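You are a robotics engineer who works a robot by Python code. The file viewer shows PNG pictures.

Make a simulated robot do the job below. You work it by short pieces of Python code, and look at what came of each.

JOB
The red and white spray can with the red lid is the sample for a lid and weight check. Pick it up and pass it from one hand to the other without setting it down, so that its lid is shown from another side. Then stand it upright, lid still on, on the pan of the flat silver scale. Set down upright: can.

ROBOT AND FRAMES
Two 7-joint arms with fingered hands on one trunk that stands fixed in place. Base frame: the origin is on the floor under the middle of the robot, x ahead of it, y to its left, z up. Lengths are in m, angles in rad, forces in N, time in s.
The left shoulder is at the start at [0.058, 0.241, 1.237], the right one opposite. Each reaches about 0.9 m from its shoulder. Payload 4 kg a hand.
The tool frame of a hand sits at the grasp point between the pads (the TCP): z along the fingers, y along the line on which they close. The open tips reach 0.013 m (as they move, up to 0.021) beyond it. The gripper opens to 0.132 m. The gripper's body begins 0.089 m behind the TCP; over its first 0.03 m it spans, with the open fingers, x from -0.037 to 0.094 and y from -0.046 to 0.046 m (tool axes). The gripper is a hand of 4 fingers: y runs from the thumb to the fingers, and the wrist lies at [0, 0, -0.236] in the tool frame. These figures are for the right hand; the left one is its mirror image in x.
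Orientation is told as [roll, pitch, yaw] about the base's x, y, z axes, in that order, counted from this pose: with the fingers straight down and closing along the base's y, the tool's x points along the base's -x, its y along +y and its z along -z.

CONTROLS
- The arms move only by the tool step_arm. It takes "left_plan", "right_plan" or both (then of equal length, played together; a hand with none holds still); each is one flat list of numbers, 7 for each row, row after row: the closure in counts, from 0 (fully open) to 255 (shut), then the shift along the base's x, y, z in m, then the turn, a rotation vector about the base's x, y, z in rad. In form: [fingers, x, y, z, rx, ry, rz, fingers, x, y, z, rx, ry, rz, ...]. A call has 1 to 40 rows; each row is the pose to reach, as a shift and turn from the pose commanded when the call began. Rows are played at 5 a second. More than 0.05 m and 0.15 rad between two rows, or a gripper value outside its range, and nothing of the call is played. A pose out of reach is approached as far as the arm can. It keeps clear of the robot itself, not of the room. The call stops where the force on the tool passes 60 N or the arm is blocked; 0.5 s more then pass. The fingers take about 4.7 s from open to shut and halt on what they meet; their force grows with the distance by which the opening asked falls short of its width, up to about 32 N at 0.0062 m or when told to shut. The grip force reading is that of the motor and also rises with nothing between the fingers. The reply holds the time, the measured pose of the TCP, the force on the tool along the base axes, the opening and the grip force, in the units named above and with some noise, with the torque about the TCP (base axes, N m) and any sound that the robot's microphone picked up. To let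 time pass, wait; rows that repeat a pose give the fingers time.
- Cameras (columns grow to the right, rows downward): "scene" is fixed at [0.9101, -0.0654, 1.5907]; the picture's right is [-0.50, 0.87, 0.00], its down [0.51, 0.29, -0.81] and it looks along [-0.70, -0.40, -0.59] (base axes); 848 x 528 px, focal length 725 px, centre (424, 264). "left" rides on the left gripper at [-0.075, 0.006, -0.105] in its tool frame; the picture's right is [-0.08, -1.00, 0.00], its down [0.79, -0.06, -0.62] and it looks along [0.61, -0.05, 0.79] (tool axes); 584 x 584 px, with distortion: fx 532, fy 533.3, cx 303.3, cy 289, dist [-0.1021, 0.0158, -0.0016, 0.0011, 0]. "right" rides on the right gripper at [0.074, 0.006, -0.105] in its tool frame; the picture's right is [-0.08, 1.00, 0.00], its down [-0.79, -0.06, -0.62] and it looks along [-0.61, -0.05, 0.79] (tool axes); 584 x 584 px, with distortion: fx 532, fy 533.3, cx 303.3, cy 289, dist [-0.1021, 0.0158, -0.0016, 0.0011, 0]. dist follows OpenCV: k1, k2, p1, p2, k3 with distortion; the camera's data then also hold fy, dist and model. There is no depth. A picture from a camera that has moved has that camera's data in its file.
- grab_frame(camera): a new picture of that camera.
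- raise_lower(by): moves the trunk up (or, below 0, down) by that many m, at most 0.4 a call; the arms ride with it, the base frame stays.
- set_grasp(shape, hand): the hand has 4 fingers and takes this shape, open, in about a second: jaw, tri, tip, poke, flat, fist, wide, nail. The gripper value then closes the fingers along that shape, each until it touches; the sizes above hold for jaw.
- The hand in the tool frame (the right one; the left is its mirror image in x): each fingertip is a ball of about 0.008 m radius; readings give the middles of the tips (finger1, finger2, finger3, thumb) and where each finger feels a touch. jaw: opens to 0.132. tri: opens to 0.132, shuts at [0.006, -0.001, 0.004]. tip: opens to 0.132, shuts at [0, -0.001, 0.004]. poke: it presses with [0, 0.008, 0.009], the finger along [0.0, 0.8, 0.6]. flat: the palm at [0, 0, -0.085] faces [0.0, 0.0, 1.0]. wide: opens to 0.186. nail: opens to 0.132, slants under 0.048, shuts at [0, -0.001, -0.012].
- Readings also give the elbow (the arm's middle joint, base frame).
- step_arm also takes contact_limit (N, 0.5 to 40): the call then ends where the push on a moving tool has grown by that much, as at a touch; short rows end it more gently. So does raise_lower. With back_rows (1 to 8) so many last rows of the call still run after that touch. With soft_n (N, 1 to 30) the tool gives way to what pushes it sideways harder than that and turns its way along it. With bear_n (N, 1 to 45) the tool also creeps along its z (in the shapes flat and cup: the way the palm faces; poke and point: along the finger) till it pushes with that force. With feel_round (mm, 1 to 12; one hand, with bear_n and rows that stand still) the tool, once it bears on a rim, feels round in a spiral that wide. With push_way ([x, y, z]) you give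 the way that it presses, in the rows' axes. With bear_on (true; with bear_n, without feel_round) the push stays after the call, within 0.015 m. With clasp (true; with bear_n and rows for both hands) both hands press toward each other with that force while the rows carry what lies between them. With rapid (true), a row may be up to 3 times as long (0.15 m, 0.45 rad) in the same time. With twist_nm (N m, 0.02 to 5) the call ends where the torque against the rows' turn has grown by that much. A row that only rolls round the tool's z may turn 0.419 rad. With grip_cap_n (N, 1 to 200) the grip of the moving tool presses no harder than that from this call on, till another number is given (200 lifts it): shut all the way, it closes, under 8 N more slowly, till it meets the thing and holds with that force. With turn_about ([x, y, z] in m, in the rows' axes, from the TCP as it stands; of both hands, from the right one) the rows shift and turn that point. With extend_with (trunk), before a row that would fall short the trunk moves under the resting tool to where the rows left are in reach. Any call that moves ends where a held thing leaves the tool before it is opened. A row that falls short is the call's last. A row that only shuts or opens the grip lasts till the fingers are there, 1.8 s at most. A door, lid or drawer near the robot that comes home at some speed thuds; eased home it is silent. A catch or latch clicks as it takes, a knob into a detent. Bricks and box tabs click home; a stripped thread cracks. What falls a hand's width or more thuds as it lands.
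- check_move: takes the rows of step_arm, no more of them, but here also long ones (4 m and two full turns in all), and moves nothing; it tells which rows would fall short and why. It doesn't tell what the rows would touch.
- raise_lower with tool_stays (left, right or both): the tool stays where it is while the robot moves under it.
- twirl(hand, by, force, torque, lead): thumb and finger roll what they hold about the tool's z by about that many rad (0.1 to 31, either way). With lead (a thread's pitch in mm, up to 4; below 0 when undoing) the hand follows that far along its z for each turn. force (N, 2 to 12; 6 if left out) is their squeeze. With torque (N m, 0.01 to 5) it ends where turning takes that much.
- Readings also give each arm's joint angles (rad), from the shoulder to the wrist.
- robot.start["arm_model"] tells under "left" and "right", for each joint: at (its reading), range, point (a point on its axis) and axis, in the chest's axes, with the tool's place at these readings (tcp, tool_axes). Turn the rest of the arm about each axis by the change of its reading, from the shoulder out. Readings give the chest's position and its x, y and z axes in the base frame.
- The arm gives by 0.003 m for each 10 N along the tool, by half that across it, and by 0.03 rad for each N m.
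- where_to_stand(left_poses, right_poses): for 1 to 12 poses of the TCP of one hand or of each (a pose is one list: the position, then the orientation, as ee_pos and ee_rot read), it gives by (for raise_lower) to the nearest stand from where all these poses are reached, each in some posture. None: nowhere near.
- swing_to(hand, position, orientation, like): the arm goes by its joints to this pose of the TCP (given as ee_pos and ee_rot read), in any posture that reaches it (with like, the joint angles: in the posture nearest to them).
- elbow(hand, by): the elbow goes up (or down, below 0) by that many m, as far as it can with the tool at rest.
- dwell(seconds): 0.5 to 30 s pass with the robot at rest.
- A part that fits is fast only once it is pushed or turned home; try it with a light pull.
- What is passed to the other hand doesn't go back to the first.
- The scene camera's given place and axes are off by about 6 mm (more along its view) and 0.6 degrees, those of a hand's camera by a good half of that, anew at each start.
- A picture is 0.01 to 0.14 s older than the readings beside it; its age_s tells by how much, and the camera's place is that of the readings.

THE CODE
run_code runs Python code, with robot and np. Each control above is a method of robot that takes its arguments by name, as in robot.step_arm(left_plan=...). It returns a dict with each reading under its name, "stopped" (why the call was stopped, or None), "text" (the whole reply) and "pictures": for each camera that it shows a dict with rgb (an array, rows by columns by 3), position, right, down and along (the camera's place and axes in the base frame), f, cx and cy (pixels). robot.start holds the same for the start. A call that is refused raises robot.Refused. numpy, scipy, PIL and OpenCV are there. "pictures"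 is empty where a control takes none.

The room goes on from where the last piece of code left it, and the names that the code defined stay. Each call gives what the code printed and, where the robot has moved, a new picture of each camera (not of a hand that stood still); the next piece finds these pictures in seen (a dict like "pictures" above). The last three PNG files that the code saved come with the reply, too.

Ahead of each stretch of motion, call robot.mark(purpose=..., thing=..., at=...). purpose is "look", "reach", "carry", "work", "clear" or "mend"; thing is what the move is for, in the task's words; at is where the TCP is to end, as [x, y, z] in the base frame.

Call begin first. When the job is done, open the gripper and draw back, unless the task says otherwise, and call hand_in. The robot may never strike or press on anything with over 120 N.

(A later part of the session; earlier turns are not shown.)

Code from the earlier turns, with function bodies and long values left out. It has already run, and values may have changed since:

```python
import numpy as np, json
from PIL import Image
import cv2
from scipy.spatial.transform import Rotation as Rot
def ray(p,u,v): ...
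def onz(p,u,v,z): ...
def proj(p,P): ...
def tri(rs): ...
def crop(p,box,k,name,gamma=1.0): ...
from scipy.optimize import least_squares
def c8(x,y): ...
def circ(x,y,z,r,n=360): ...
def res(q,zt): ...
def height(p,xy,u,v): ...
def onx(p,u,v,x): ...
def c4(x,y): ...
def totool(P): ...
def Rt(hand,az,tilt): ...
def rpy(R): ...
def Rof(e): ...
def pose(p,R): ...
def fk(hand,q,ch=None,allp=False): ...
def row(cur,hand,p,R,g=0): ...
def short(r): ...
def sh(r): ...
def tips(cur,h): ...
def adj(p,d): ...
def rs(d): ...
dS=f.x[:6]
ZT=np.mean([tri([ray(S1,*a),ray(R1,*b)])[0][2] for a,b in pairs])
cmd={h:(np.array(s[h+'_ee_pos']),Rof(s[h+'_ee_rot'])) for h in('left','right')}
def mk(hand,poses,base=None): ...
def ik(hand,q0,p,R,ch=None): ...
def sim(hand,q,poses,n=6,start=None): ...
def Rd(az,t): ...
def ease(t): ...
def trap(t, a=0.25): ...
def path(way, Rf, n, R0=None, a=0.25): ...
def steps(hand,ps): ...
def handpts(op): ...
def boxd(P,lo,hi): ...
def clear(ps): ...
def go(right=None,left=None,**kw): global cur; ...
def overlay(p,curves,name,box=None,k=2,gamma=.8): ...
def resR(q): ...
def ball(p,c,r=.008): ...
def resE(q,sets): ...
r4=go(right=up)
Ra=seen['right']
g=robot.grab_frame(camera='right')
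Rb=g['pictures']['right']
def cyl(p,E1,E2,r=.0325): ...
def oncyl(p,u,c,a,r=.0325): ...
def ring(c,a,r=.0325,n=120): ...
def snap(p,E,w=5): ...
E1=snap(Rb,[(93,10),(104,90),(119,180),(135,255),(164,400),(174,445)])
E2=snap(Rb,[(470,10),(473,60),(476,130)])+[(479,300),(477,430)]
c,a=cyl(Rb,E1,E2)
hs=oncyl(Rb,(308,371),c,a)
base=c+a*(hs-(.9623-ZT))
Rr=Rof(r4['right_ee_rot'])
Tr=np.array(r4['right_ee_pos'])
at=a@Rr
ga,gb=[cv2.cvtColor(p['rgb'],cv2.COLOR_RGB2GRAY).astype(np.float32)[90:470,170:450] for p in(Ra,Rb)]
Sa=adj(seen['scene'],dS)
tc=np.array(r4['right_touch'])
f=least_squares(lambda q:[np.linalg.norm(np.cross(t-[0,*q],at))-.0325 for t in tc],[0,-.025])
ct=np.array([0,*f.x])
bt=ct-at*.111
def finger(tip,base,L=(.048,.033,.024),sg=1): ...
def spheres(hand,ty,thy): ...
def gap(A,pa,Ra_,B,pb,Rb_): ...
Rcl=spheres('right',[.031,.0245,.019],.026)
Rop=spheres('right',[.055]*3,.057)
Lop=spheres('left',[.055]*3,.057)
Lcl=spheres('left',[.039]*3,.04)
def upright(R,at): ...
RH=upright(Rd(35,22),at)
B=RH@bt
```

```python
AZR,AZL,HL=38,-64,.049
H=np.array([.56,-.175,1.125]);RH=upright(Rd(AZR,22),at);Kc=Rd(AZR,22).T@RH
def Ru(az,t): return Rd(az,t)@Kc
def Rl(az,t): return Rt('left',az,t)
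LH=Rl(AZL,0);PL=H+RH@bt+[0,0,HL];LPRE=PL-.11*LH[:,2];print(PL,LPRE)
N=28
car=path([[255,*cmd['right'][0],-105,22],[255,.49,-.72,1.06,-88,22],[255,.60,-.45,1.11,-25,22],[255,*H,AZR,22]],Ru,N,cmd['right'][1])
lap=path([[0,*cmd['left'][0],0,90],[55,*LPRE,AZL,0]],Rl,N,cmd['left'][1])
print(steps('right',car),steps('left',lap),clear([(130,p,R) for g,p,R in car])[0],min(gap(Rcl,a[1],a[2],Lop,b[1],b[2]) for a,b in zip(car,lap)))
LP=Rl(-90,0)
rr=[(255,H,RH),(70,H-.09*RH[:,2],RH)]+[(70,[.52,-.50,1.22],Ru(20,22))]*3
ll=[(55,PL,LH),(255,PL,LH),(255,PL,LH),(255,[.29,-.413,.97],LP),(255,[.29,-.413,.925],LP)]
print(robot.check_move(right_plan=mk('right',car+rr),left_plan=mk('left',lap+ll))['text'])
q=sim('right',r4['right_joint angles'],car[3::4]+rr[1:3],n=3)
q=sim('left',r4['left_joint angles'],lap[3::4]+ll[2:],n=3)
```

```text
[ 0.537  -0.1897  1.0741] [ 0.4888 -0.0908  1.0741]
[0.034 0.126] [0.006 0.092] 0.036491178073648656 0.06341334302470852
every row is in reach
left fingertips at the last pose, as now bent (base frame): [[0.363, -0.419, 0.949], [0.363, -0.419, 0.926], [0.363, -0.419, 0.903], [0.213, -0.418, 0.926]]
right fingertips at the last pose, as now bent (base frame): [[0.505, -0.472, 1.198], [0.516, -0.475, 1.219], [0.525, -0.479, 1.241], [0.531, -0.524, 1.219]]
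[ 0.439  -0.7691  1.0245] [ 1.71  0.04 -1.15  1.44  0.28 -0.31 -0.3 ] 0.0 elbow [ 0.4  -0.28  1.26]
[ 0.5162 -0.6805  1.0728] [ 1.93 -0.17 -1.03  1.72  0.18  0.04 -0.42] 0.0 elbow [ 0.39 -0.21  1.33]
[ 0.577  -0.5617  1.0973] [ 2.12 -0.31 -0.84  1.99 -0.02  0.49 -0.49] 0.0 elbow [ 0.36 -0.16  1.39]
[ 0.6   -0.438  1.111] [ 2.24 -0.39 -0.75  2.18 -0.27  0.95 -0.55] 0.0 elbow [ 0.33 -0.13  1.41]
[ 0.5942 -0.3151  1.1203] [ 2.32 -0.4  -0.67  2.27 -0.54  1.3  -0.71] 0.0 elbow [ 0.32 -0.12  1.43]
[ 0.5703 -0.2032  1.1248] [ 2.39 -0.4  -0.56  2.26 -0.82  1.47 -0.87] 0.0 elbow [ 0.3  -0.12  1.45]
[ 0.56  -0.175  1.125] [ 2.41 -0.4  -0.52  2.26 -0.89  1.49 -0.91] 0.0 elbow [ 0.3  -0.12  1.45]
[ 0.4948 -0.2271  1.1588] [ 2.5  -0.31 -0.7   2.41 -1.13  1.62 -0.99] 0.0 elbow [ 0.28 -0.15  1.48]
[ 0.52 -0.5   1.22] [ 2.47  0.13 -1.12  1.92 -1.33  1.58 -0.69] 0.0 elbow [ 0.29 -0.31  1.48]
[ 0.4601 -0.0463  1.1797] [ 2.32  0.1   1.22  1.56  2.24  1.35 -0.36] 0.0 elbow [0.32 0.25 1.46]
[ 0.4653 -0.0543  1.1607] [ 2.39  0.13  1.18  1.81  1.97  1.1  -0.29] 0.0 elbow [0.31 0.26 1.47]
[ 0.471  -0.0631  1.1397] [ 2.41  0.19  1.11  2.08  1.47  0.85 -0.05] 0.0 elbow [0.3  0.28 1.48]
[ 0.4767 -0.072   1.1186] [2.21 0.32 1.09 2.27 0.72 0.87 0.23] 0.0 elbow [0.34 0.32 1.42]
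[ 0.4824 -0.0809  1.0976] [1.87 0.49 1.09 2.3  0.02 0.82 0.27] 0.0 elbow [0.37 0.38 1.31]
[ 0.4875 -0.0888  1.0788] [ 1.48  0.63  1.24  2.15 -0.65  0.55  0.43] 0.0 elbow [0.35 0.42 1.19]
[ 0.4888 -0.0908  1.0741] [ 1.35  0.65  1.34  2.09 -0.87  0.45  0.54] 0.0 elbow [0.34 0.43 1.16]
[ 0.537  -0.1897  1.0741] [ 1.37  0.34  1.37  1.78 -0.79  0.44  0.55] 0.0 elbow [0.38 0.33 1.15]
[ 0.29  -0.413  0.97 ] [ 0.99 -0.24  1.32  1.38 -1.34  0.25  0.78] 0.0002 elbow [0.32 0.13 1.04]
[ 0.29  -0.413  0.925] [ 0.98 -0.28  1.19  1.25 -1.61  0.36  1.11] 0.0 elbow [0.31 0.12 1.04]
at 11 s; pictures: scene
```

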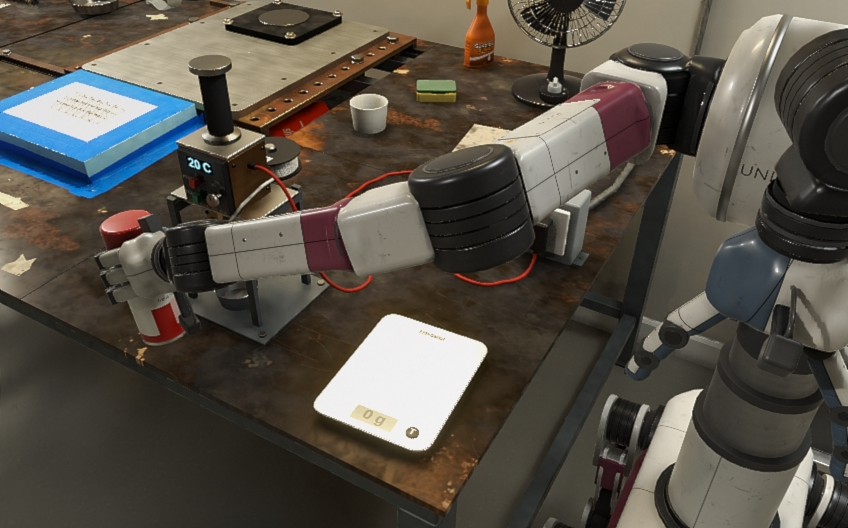

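```python
robot.mark(purpose='carry',thing='red and white spray can, to the other hand',at=[float(v) for v in H])
r5=go(right=car,left=lap)
```

```text
right err [-0.0005  0.0006 -0.    ] [ 0.0021  0.0045 -0.0012]
left err [ 0.0012 -0.0006  0.0017] [ 0.0025 -0.0013 -0.001 ]
t: 17.5
left_ee_pos: [0.49, -0.0914, 1.0758]
left_ee_rot: [0.933, -1.568, -2.051]
left_force: [0.4, -0.9, 0.4]
left_ft_torque: [0.03, 0.03, 0.01]
left_grip_width: 0.1035
left_grip_force: 0.0
left_shape: jaw
left_fingertips: [[-0.0231, 0.0599, 0.0053], [0.0001, 0.0606, 0.0057], [0.024, 0.0604, 0.005], [-0.0003, -0.0603, 0.0042]]
left_joint angles: [1.447, 0.625, 1.223, 2.089, -0.934, 0.517, 0.658]
left_elbow: [0.3487, 0.4194, 1.1769]
right_ee_pos: [0.5595, -0.1744, 1.125]
right_ee_rot: [0.082, -1.182, 0.586]
right_force: [-1.0, 0.2, -2.2]
right_ft_torque: [0.02, -0.06, 0.04]
right_grip_width: 0.0379
right_grip_force: 22.5
right_shape: jaw
right_fingertips: [[0.0231, 0.0299, 0.0047], [0.0006, 0.0233, 0.0033], [-0.0227, 0.0189, 0.0033], [0.0009, -0.026, 0.002]]
right_touch: [[0.024, 0.028, -0.0006], [0.0011, 0.024, -0.0031], [-0.0218, 0.0336, -0.0253], [0.0013, -0.0278, -0.0173]]
right_joint angles: [2.532, -0.152, -0.333, 2.257, -0.974, 1.253, -1.082]
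right_elbow: [0.2866, -0.2016, 1.4935]
left joints allow a turn about the tool's z of: [4.538, -5.061]
right joints allow a turn about the tool's z of: [6.283, -0.524]
trunk travel left (down, up): [-0.249, 0.102]
chest position: [0.0385, 0.0004, 1.2371]
chest axes: [[0.9995, 0.0, -0.0318], [0.0, 1.0, 0.0001], [0.0318, -0.0001, 0.9995]]
at 17 s; pictures: scene, right, left
```

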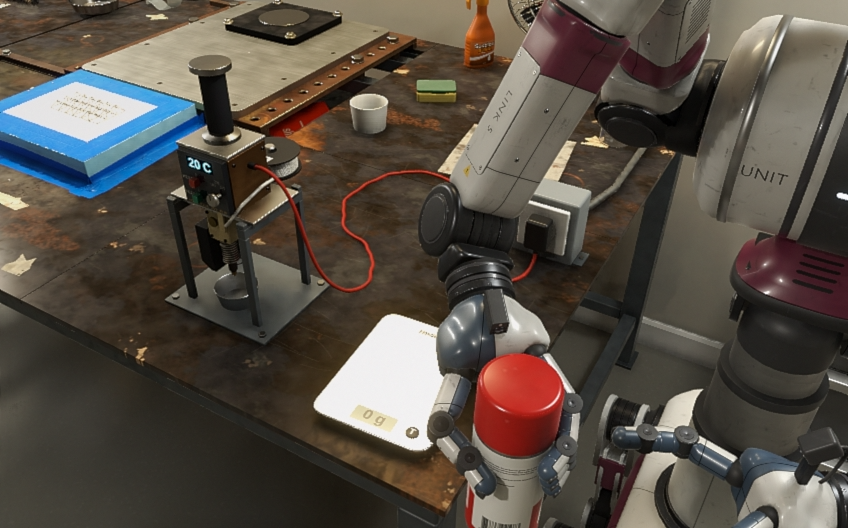

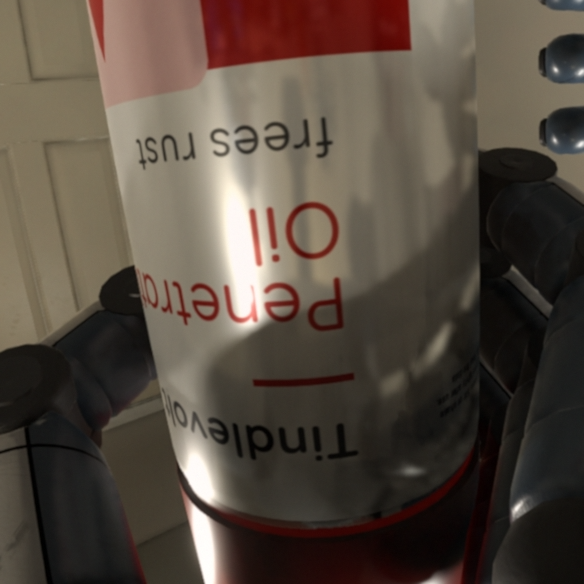

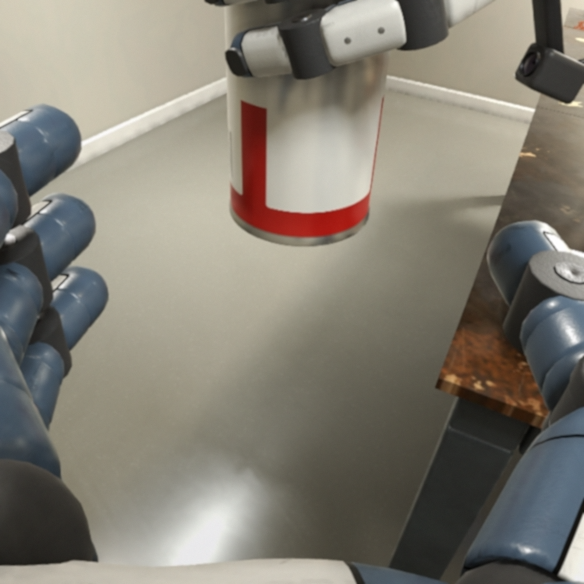

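```python
R5,L5,S5=seen['right'],seen['left'],adj(seen['scene'],dS)
Rr=Rof(r5['right_ee_rot']);Tr=np.array(r5['right_ee_pos'])
E1=snap(R5,[(90,10),(102,90),(119,180),(133,255),(163,400),(174,445)]);E2=snap(R5,[(473,10),(475,60),(477,130)])+[(479,300),(477,430)]
c,a=cyl(R5,E1,E2);b=c+a*(oncyl(R5,(304,381),c,a)-(.9623-ZT));print('right cam',b,a)
EL1=snap(L5,[(225,20),(227,90),(228,140),(230,200)],3);EL2=snap(L5,[(388,62),(383,110),(377,155),(371,200)],3);print(EL1,EL2)
c,a2=cyl(L5,EL1,EL2);b2=c+a2*oncyl(L5,(300,245),c,a2);print('left cam',b2,a2)
tc=np.vstack([r4['right_touch'],r5['right_touch']])
f=least_squares(lambda q:[np.linalg.norm(np.cross(t-[0,*q],at))-.0325 for t in tc],[0,-.025])
b3=Tr+Rr@(np.array([0,*f.x])-at*.111);print('touch',b3,Rr@at)
tr,tl=tips(r5,'right'),tips(r5,'left')
overlay(L5,[ring(b3+Rr@at*h,Rr@at) for h in(0,.049)]+[ball(L5,c) for c in np.vstack([tr[:2],tl])],'l.png')
overlay(S5,[ring(b3+Rr@at*h,Rr@at) for h in(.13,.176)]+[ball(S5,c) for c in np.vstack([tr,tl])],'s.png',box=(410,330,710,528),k=5)
```

```text
right cam [ 0.538  -0.188   1.0286] [0.0223 0.0121 0.9997]
[(228, 20), (229, 90), (229, 140), (230, 200)] [(385, 62), (380, 110), (374, 155), (369, 200)]
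left cam [ 0.5392 -0.1987  1.0226] [ 0.0726 -0.0996  0.9924]
touch [ 0.5357 -0.1891  1.0253] [ 0.0045 -0.0021  1.    ]
at 17 s; pictures: l.png, s.png
```

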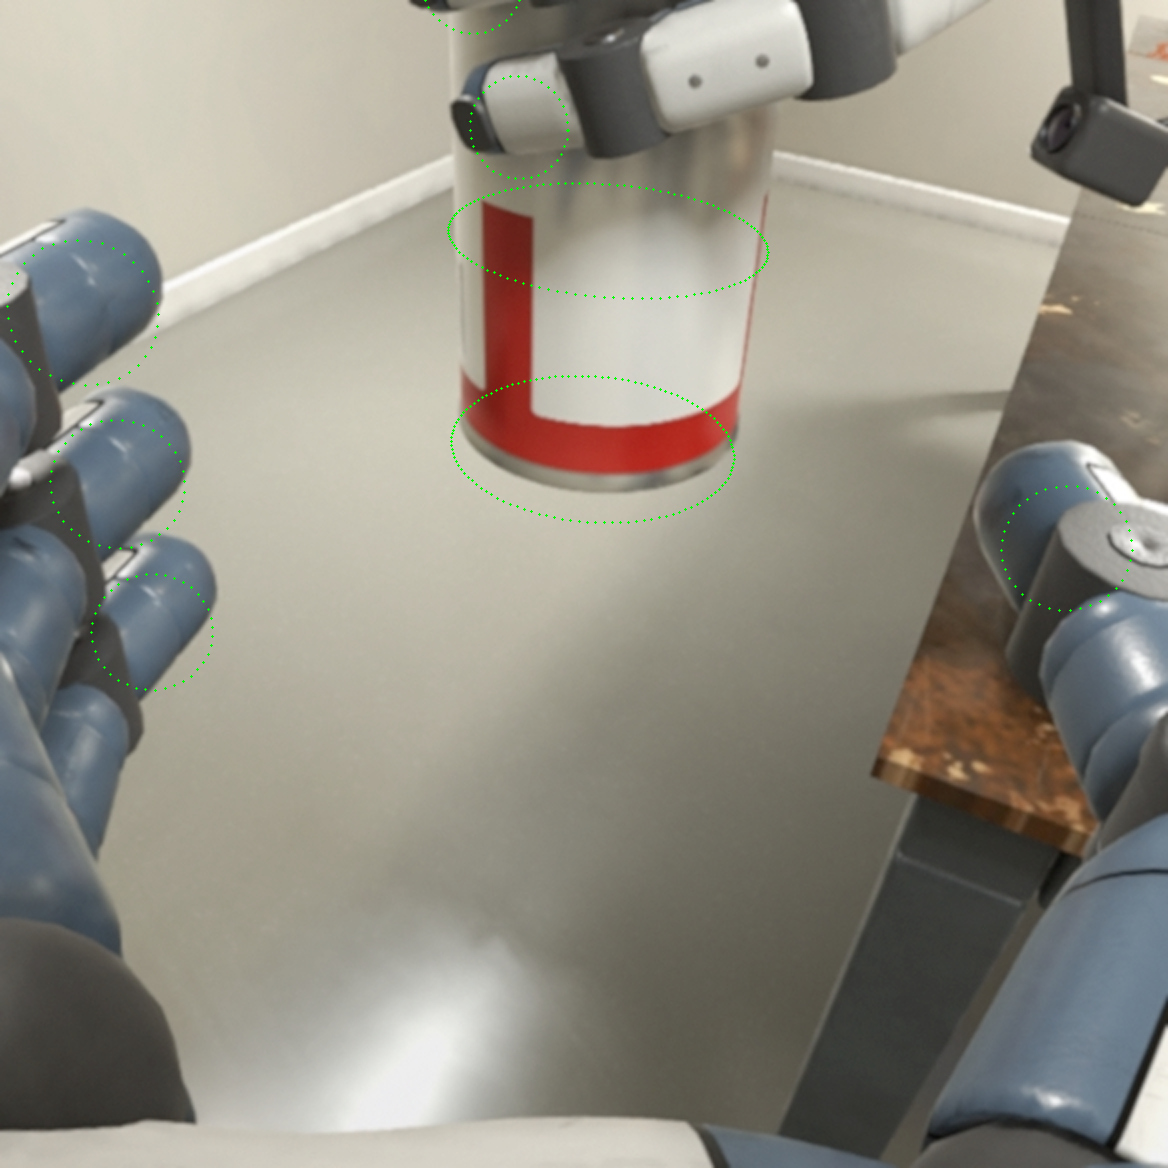

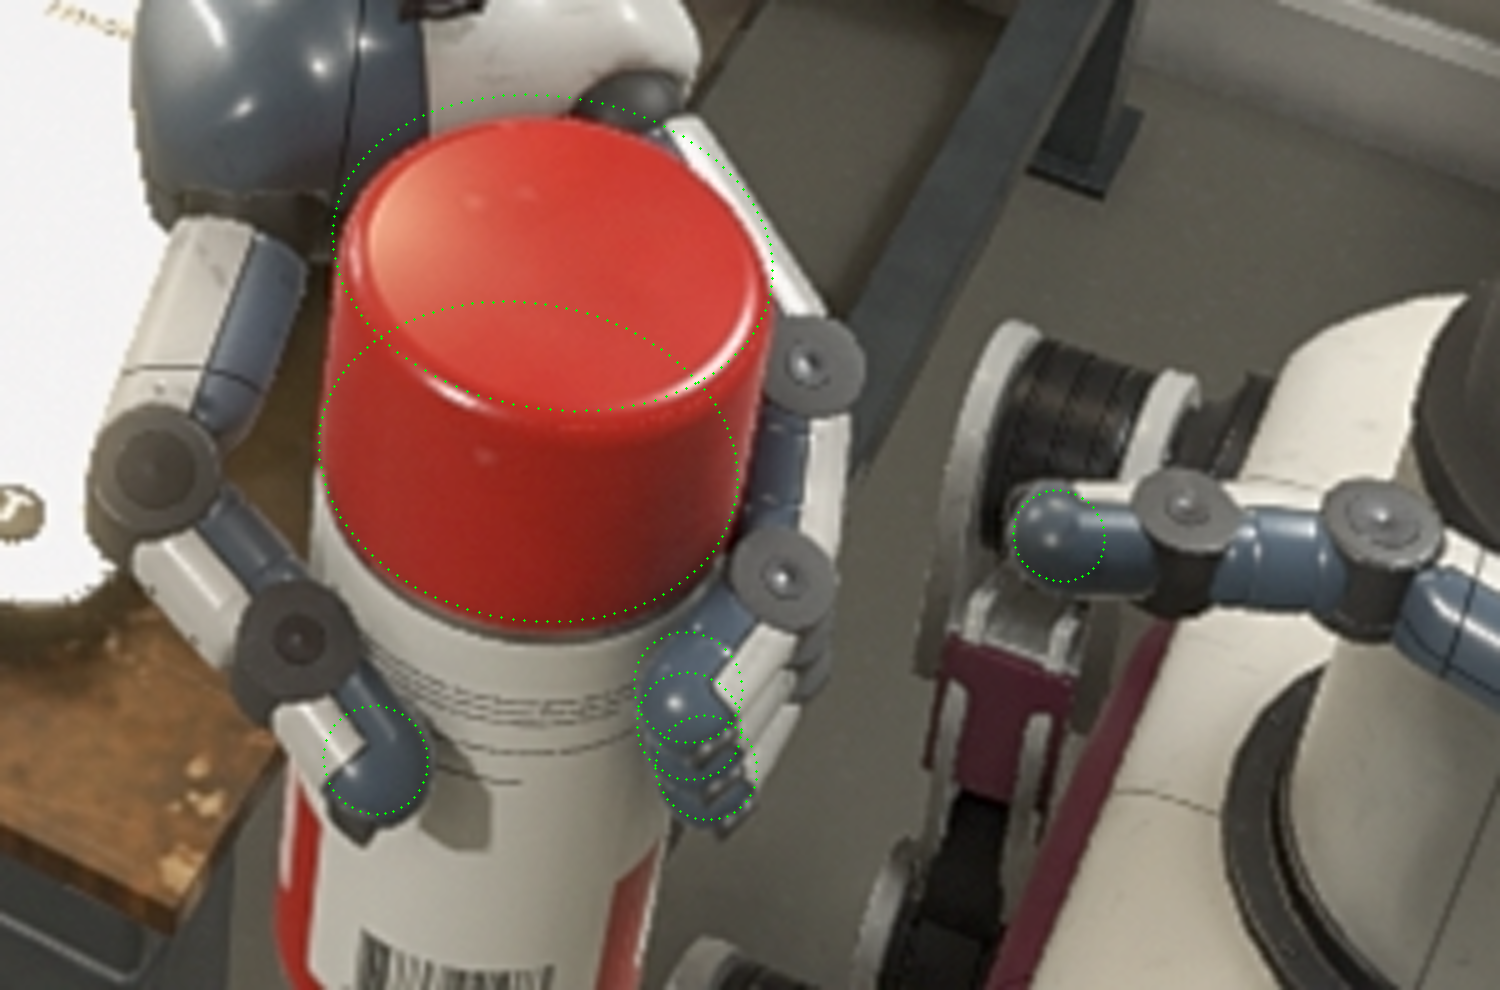

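```python
PL=np.array([.5355,-.189,1.073])
robot.mark(purpose='reach',thing='red and white spray can, in the right hand',at=[float(v) for v in PL])
lin=path([[55,*cmd['left'][0],AZL,0],[68,*PL,AZL,0]],Rl,9,a=.45)
print(min(gap(Rcl,Tr,Rr,Lop,b[1],b[2]) for b in lin))
r6=go(left=lin)
```

```text
0.018348683375287365
left err [-0.0004  0.0001  0.0005] [ 0.0028  0.0001 -0.004 ]
t: 19.6
left_ee_pos: [0.5351, -0.1889, 1.0735]
left_ee_rot: [0.403, -1.568, -1.524]
left_force: [0.1, 0.2, -0.5]
left_ft_torque: [0.03, -0.01, 0.04]
left_grip_width: 0.0974
left_grip_force: 0.0
left_shape: jaw
left_fingertips: [[-0.0234, 0.0567, 0.0064], [0.0001, 0.0556, 0.0057], [0.0229, 0.056, 0.006], [-0.0005, -0.0586, 0.0045]]
left_joint angles: [1.449, 0.319, 1.265, 1.785, -0.843, 0.504, 0.679]
left_elbow: [0.3862, 0.3209, 1.178]
right_ee_pos: [0.5598, -0.1749, 1.1253]
right_ee_rot: [0.082, -1.182, 0.586]
right_force: [1.3, 0.6, -3.7]
right_ft_torque: [0.02, -0.11, -0.01]
right_grip_width: 0.0377
right_grip_force: 22.3
right_shape: jaw
right_fingertips: [[0.0231, 0.0299, 0.0047], [0.0006, 0.0233, 0.0033], [-0.0227, 0.0189, 0.0033], [0.0009, -0.026, 0.002]]
right_touch: [[0.0243, 0.0273, -0.0012], [0.001, 0.0236, -0.0036], [-0.0227, 0.0326, -0.0246], [0.0012, -0.0277, -0.0178]]
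right_joint angles: [2.532, -0.152, -0.335, 2.255, -0.976, 1.253, -1.08]
right_elbow: [0.2846, -0.1991, 1.4976]
left joints allow a turn about the tool's z of: [3.142, -5.061]
trunk travel left (down, up): [-0.249, 0.102]
chest position: [0.0385, 0.0005, 1.2371]
chest axes: [[0.9995, 0.0, -0.0318], [0.0, 1.0, 0.0], [0.0318, 0.0, 0.9995]]
at 20 s; pictures: scene, left
```

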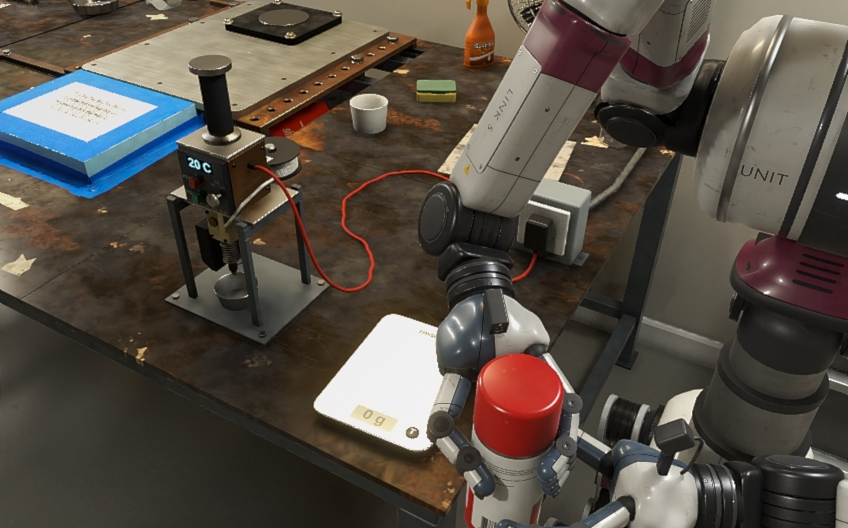

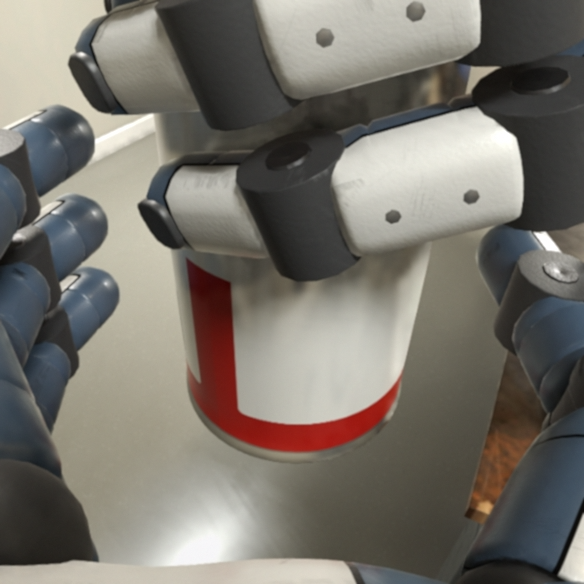

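```python
L6=seen['left']
EL1=snap(L6,[(154,120),(158,150),(175,265),(182,320),(188,370)],3);EL2=snap(L6,[(429,255),(420,295),(410,340),(402,380)],3)
f=least_squares(lambda q:resE(np.r_[q,.0325],[(L6,EL1+EL2)]),PL[:2]);off=(np.r_[f.x,1.0735]-r6['left_ee_pos'])@LH;print(f.x,f.fun,off,cyl(L6,EL1,EL2))
assert np.linalg.norm(off)<.008
r7=go(left=[(255,*cmd['left'])],grip_cap_n=22)
```

```text
[ 0.5384 -0.1983] [ 0.0013  0.0003 -0.0001 -0.0006 -0.0009 -0.0007 -0.0004  0.0002  0.0008] [ 0.     -0.0012  0.0099] (array([ 0.5418, -0.1993,  1.146 ]), array([ 0.0368, -0.0022,  0.9993]))
Traceback (most recent call last):
  File "code29", line 5, in <module>
    assert np.linalg.norm(off)<.008
           ^^^^^^^^^^^^^^^^^^^^^^^^
AssertionError
at 20 s; pictures: none, as the robot has not moved
```

```python
R6=robot.grab_frame(camera='right')['pictures']['right'];S6=adj(seen['scene'],dS)
tr,tl=tips(r6,'right'),tips(r6,'left')
axis=np.array([b3+Rr@at*h for h in np.linspace(0,.17,60)])
overlay(R6,[ball(R6,c) for c in tl]+[axis,ring(b3+Rr@at*.05,Rr@at)],'r.png',gamma=.6)
overlay(S6,[ring(b3+Rr@at*h,Rr@at) for h in(.07,.13)]+[ball(S6,c) for c in np.vstack([tr,tl])],'s.png',box=(410,330,710,528),k=5)
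overlay(L6,[ring(b3+Rr@at*h,Rr@at) for h in(0.002,.049)]+[ball(L6,c) for c in np.vstack([tr[:2],tl])],'l.png')
```

```text
at 20 s; pictures: r.png, s.png, l.png
```

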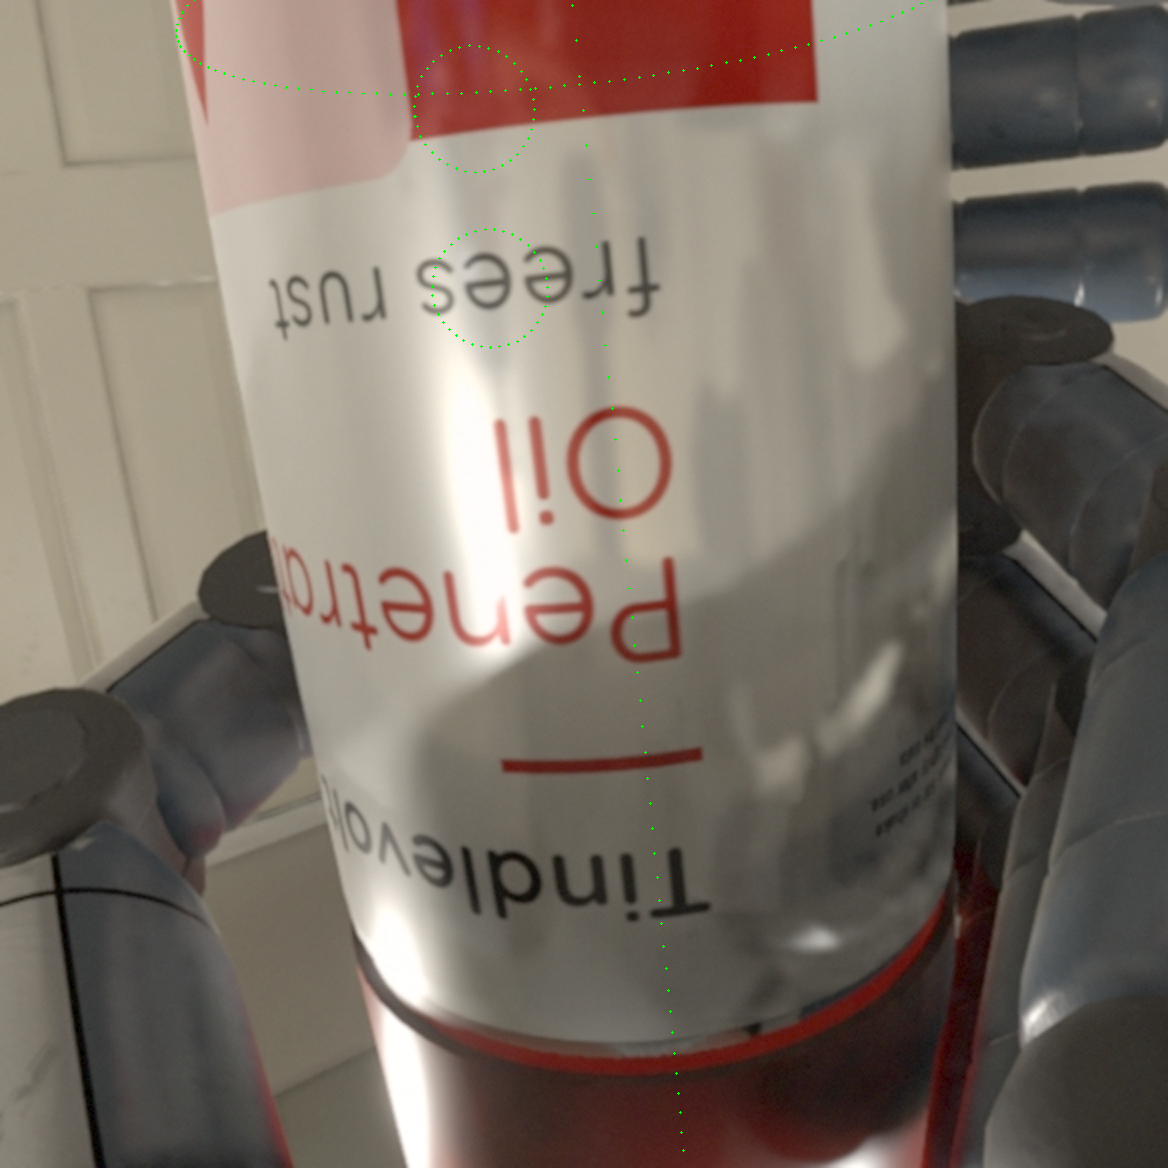

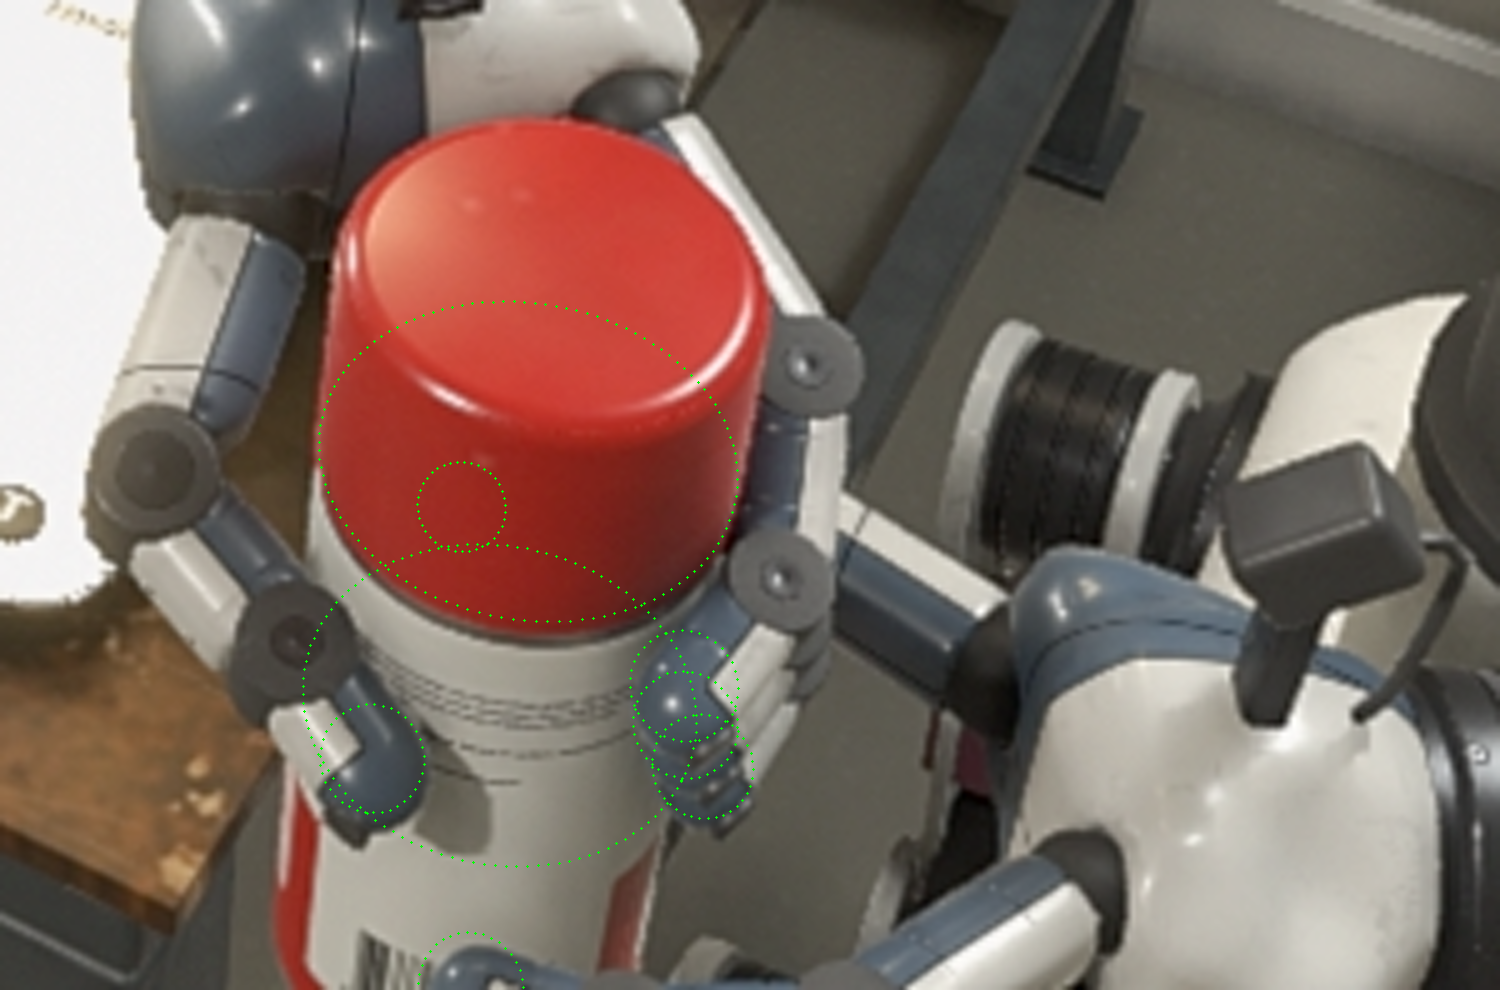

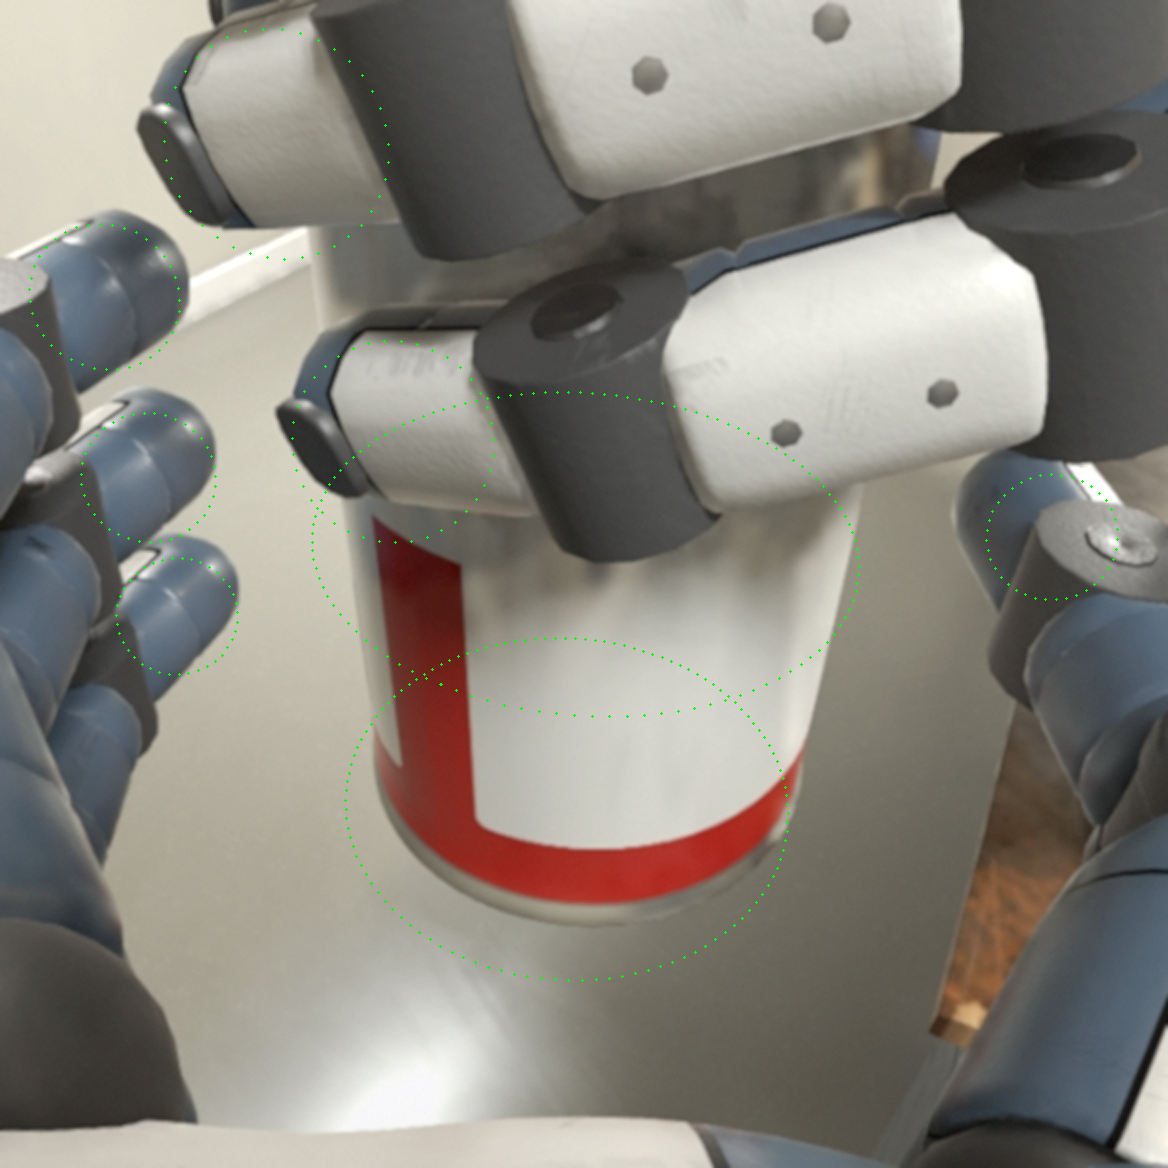

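```python
PL2=PL+.004*LH[:,2]
r7=go(left=[(80,PL2,LH),(255,PL2,LH)],grip_cap_n=22)
```

```text
left err [ 0.0009 -0.0009  0.0002] [ 0.0026  0.001  -0.001 ]
t: 22.5
left_ee_pos: [0.5382, -0.1935, 1.0732]
left_ee_rot: [0.086, -1.568, -1.204]
left_force: [0.4, -1.2, -0.8]
left_ft_torque: [0.01, 0.04, 0.06]
left_grip_width: 0.0575
left_grip_force: 22.1
left_shape: jaw
left_fingertips: [[-0.0228, 0.0363, 0.0053], [0.0007, 0.0334, 0.0049], [0.0228, 0.0328, 0.0049], [0.0, -0.0425, 0.0036]]
left_touch: [[-0.0228, 0.0301, 0.0039], [0.0003, 0.0294, 0.0032], [0.0235, 0.0287, 0.004], [-0.001, -0.0351, 0.0031]]
left_joint angles: [1.447, 0.305, 1.267, 1.766, -0.841, 0.499, 0.682]
left_elbow: [0.3882, 0.3166, 1.1791]
right_ee_pos: [0.5597, -0.1748, 1.1253]
right_ee_rot: [0.085, -1.183, 0.58]
right_force: [-0.3, 0.1, -3.0]
right_ft_torque: [0.09, -0.09, -0.08]
right_grip_width: 0.0373
right_grip_force: 21.7
right_shape: jaw
right_fingertips: [[0.0234, 0.0291, 0.0037], [0.0006, 0.0233, 0.0033], [-0.0227, 0.0189, 0.0033], [0.0009, -0.026, 0.002]]
right_touch: [[0.0235, 0.0272, -0.0009], [0.0011, 0.0246, -0.0036], [-0.0221, 0.0336, -0.0245], [0.0006, -0.0278, -0.0179]]
right_joint angles: [2.534, -0.152, -0.335, 2.257, -0.972, 1.253, -1.08]
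right_elbow: [0.2846, -0.1991, 1.4976]
left joints allow a turn about the tool's z of: [3.142, -5.061]
trunk travel left (down, up): [-0.249, 0.102]
chest position: [0.0385, 0.0004, 1.2371]
chest axes: [[0.9995, 0.0, -0.0318], [0.0, 1.0, 0.0001], [0.0318, -0.0001, 0.9995]]
at 22 s; pictures: scene, left
```

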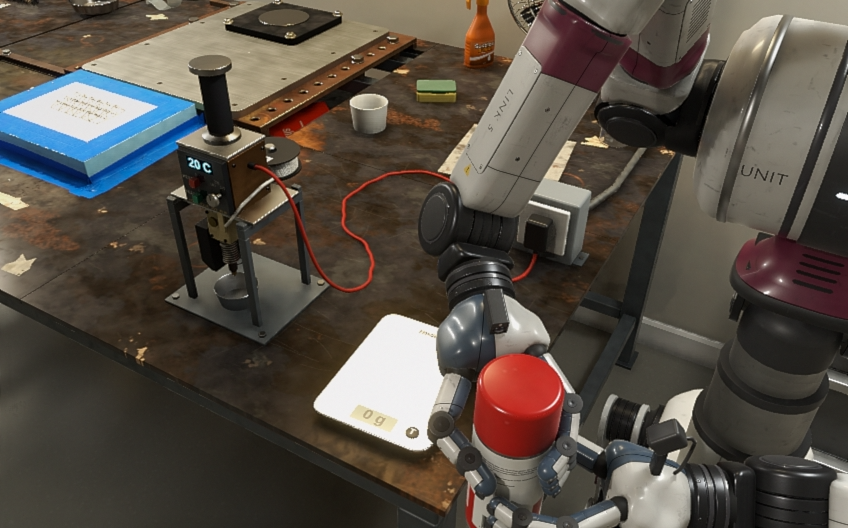

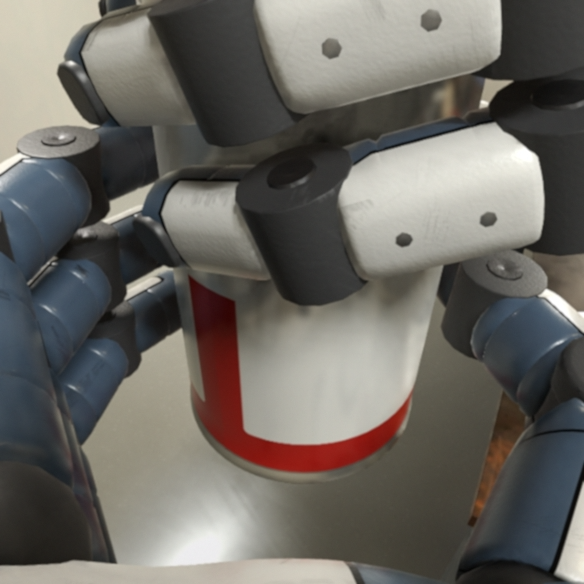

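```python
Rop=spheres('right',[.053]*3,.055)
Tl=np.array(r7['left_ee_pos'])
print([round(gap(Rop,H-d*RH[:,2],RH,Lcl,Tl,LH),4) for d in(0,.02,.04,.06,.09)])
PARK=np.array([.52,-.50,1.22])
robot.mark(purpose='clear',thing='red and white spray can, now in the left hand',at=[float(v) for v in PARK])
r8=go(right=[(80,*cmd['right'])]*2)
```

```text
[np.float64(0.0109), np.float64(0.0189), np.float64(0.0272), np.float64(0.0324), np.float64(0.0432)]
right err [-0.0001  0.0001  0.0001] [ 0.0012  0.0051 -0.0022]
t: 24.2
left_ee_pos: [0.538, -0.1932, 1.0727]
left_ee_rot: [0.575, -1.568, -1.694]
left_force: [0.3, -0.5, -0.2]
left_mean force: [-0.04, -0.36, 0.02]
left_ft_torque: [-0.01, -0.03, 0.02]
left_grip_width: 0.0575
left_grip_force: 22.3
left_shape: jaw
left_fingertips: [[-0.0228, 0.0363, 0.0053], [0.0007, 0.0334, 0.0049], [0.0228, 0.0328, 0.0049], [0.0, -0.0425, 0.0036]]
left_touch: [[-0.0231, 0.0303, 0.0039], [-0.0002, 0.029, 0.0044], [0.0228, 0.0285, 0.0042], [0.0005, -0.0349, 0.0033]]
left_joint angles: [1.445, 0.305, 1.269, 1.766, -0.845, 0.499, 0.684]
left_elbow: [0.3908, 0.3158, 1.1761]
right_ee_pos: [0.5599, -0.1749, 1.1251]
right_ee_rot: [0.081, -1.181, 0.586]
right_force: [0.6, -0.3, -0.1]
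right_mean force: [-0.26, 0.16, -0.64]
right_ft_torque: [-0.03, 0.0, -0.01]
right_grip_width: 0.0897
right_grip_force: 0.0
right_shape: jaw
right_fingertips: [[0.0229, 0.053, 0.0045], [0.0003, 0.0531, 0.0052], [-0.0232, 0.0526, 0.0056], [0.0003, -0.0539, 0.0042]]
right_joint angles: [2.534, -0.152, -0.335, 2.255, -0.976, 1.25, -1.079]
right_elbow: [0.2846, -0.1991, 1.4976]
right joints allow a turn about the tool's z of: [6.283, -0.524]
trunk travel left (down, up): [-0.249, 0.102]
chest position: [0.0385, 0.0004, 1.2371]
chest axes: [[0.9995, 0.0, -0.0318], [0.0, 1.0, 0.0001], [0.0318, -0.0001, 0.9995]]
at 24 s; pictures: scene, right, left
```

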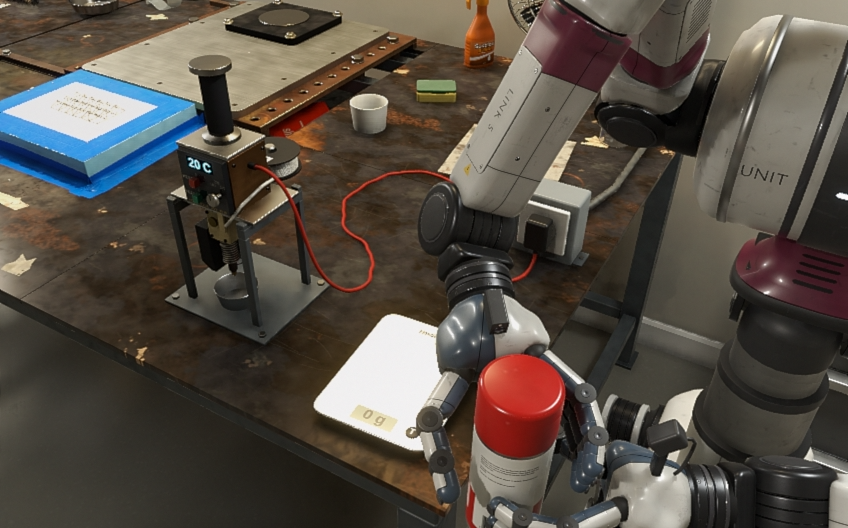

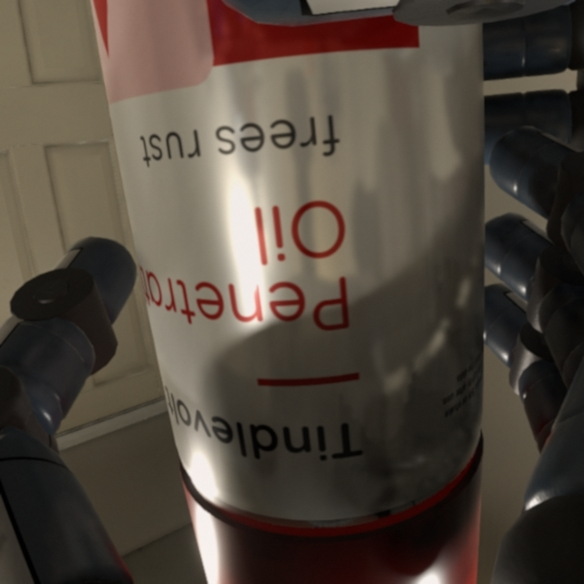

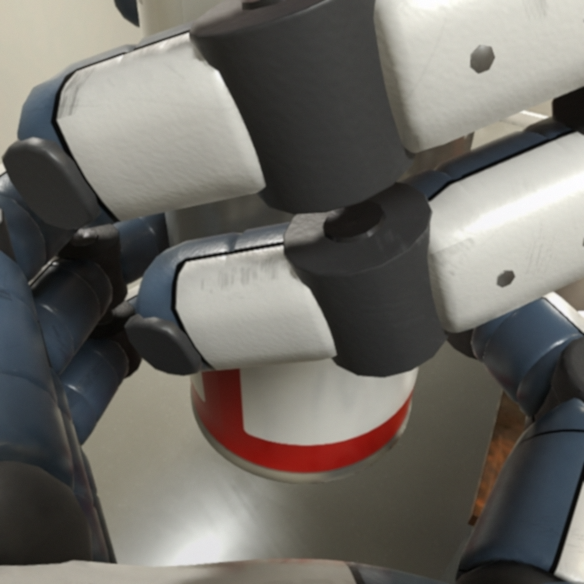

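```python
R8=seen['right']
E1=snap(R8,[(94,10),(106,90),(122,180),(131,225),(152,330),(165,400),(176,445)]);E2=[(483,76),(484,200),(484,275),(483,380),(482,420)]
c,a8=cyl(R8,E1,E2);print('axis',a8,'base',c+a8*(oncyl(R8,(308,380),c,a8)-(.9623-ZT)))
CanS=np.array([[-(h-.046),-.003,0,.0335] for h in np.linspace(.015,.165,16)])
LC=np.vstack([Lcl,CanS])
PARK=np.array([.50,-.45,1.23]);z=RH[:,2]
out=path([[80,*H,AZR,22],[80,*(H-.055*z),AZR,22],[70,*(H-.10*z+[0,-.02,0]),AZR,22],[30,*PARK,28,22]],Ru,15,a=.35)
print(steps('right',out),[round(gap(spheres('right',[.074-.066*g/255]*3,.076-.066*g/255),p,R,LC,Tl,LH),3) for g,p,R in out])
LP=Rl(-90,0);ABOVE=np.array([.29,-.414,.95])
lcar=path([[255,*cmd['left'][0],AZL,0],[255,.37,-.35,1.02,-83,0],[255,*ABOVE,-90,0]],Rl,18,a=.35)
print(min(gap(Rop,PARK,out[-1][2],LC,p,R) for g,p,R in lcar))
for y in(-.414,-.418,-.422):
  for azl in(-87,-90,-93):
    A=np.array([.29,y,.95])
    lc=path([[255,*cmd['left'][0],AZL,0],[255,.37,-.35,1.02,-83,0],[255,*A,azl,0]],Rl,18,a=.35)+[(255,A-[0,0,.03],Rl(azl,0))]
    print(y,azl,short(robot.check_move(right_plan=mk('right',out+out[-1:]*19),left_plan=mk('left',[(255,*cmd['left'])]*15+lc))))
```

```text
axis [0.0304 0.016  0.9994] base [ 0.5376 -0.1888  1.0283]
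[0.033 0.036] [np.float64(0.003), np.float64(0.009), np.float64(0.012), np.float64(0.012), np.float64(0.018), np.float64(0.03), np.float64(0.038), np.float64(0.054), np.float64(0.075), np.float64(0.099), np.float64(0.124), np.float64(0.146), np.float64(0.159), np.float64(0.165), np.float64(0.166)]
0.07216625848936996
-0.414 -87 every row is in reach
-0.414 -90 every row is in reach
-0.414 -93 left hand would fall short: row 34 (row 34: the arm would meet the robot's body; short by 0.009 m and 0.0 rad; the last pose is in reach with the trunk moved by -0.05 m; with extend_with the robot looks for a place from which the 
-0.418 -87 left hand would fall short: row 34 (row 34: the arm would meet the robot's body; short by 0.017 m and 0.0 rad; the last pose is in reach with the trunk moved by -0.05 m; with extend_with the robot looks for a place from which the 
-0.418 -90 left hand would fall short: row 34 (row 34: the arm would meet the robot's body; short by 0.029 m and 0.0 rad; the last pose is in reach with the trunk moved by -0.05 m; with extend_with the robot looks for a place from which the 
-0.418 -93 left hand would fall short: row 32, 33, 34 (row 32: the arm would meet the robot's body; short by 0.003 m and 0.0 rad; the last pose is in reach with the trunk moved by -0.05 m; with extend_with the robot looks for a place from wh
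-0.422 -87 left hand would fall short: row 32, 33, 34 (row 32: the arm would meet the robot's body; short by 0.004 m and 0.0 rad; no clear posture reaches the last pose from here; with extend_with the robot looks for a place from which the r
-0.422 -90 left hand would fall short: row 32, 33, 34 (row 32: the arm would meet the robot's body; short by 0.005 m and 0.0 rad; no clear posture reaches the last pose from here; with extend_with the robot looks for a place from which the r
-0.422 -93 left hand would fall short: row 30, 31, 32, 33, 34 (row 30: the arm would meet the robot's body; short by 0.009 m and 0.017 rad; no clear posture reaches the last pose from here; with extend_with the robot looks for a place from w
at 24 s; pictures: scene
```

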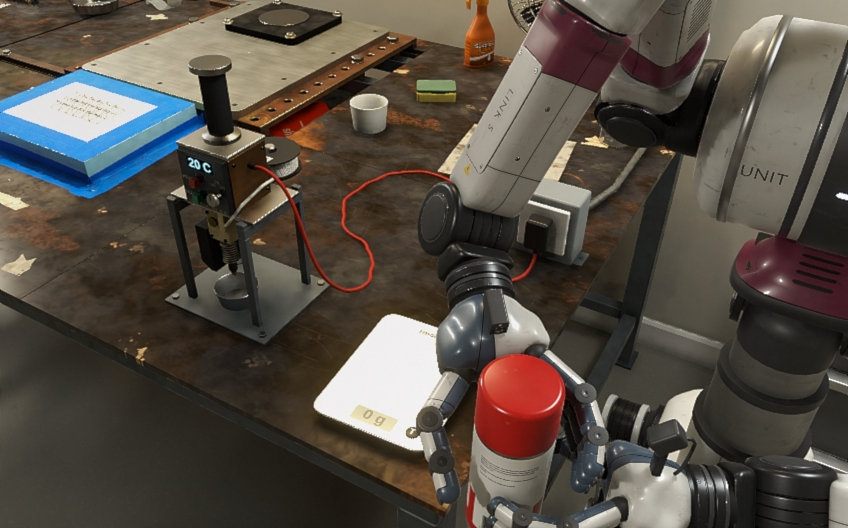

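```python
robot.mark(purpose='clear',thing='red and white spray can, now in the left hand',at=[float(v) for v in PARK])
r9=go(right=out)
L9=robot.grab_frame(camera='left')['pictures']['left'];Image.fromarray(L9['rgb']).resize((1168,1168),Image.BICUBIC).save('l.png')
```

```text
right err [ 0.0015 -0.0002  0.0013] [-0.0034  0.0012 -0.0034]
t: 27.6
left_ee_pos: [0.538, -0.1933, 1.0727]
left_ee_rot: [0.586, -1.571, -1.705]
left_force: [0.2, 1.3, -1.2]
left_ft_torque: [0.0, 0.0, 0.0]
left_grip_width: 0.0575
left_grip_force: 21.9
left_shape: jaw
left_fingertips: [[-0.0228, 0.0363, 0.0053], [0.0007, 0.0334, 0.0049], [0.0228, 0.0328, 0.0049], [0.0, -0.0425, 0.0036]]
left_touch: [[-0.023, 0.0304, 0.0046], [0.0002, 0.0288, 0.004], [0.0225, 0.0286, 0.004], [0.0008, -0.0356, 0.0031]]
left_joint angles: [1.445, 0.305, 1.269, 1.766, -0.845, 0.499, 0.684]
left_elbow: [0.3908, 0.3158, 1.1761]
right_ee_pos: [0.5015, -0.4502, 1.2313]
right_ee_rot: [0.064, -1.182, 0.426]
right_force: [1.2, -0.5, 0.4]
right_ft_torque: [0.02, 0.03, 0.02]
right_grip_width: 0.1161
right_grip_force: 0.0
right_shape: jaw
right_fingertips: [[0.0236, 0.0651, 0.0058], [-0.0005, 0.067, 0.0063], [-0.0227, 0.0658, 0.0053], [0.0003, -0.0679, 0.0036]]
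right_joint angles: [2.719, 0.188, -0.967, 1.995, -1.569, 1.407, -0.773]
right_elbow: [0.2194, -0.3298, 1.5279]
right joints allow a turn about the tool's z of: [3.665, -2.094]
trunk travel left (down, up): [-0.249, 0.102]
chest position: [0.0386, 0.0004, 1.2371]
chest axes: [[0.9995, 0.0, -0.0319], [0.0, 1.0, 0.0001], [0.0319, -0.0001, 0.9995]]
at 28 s; pictures: scene, right, l.png
```

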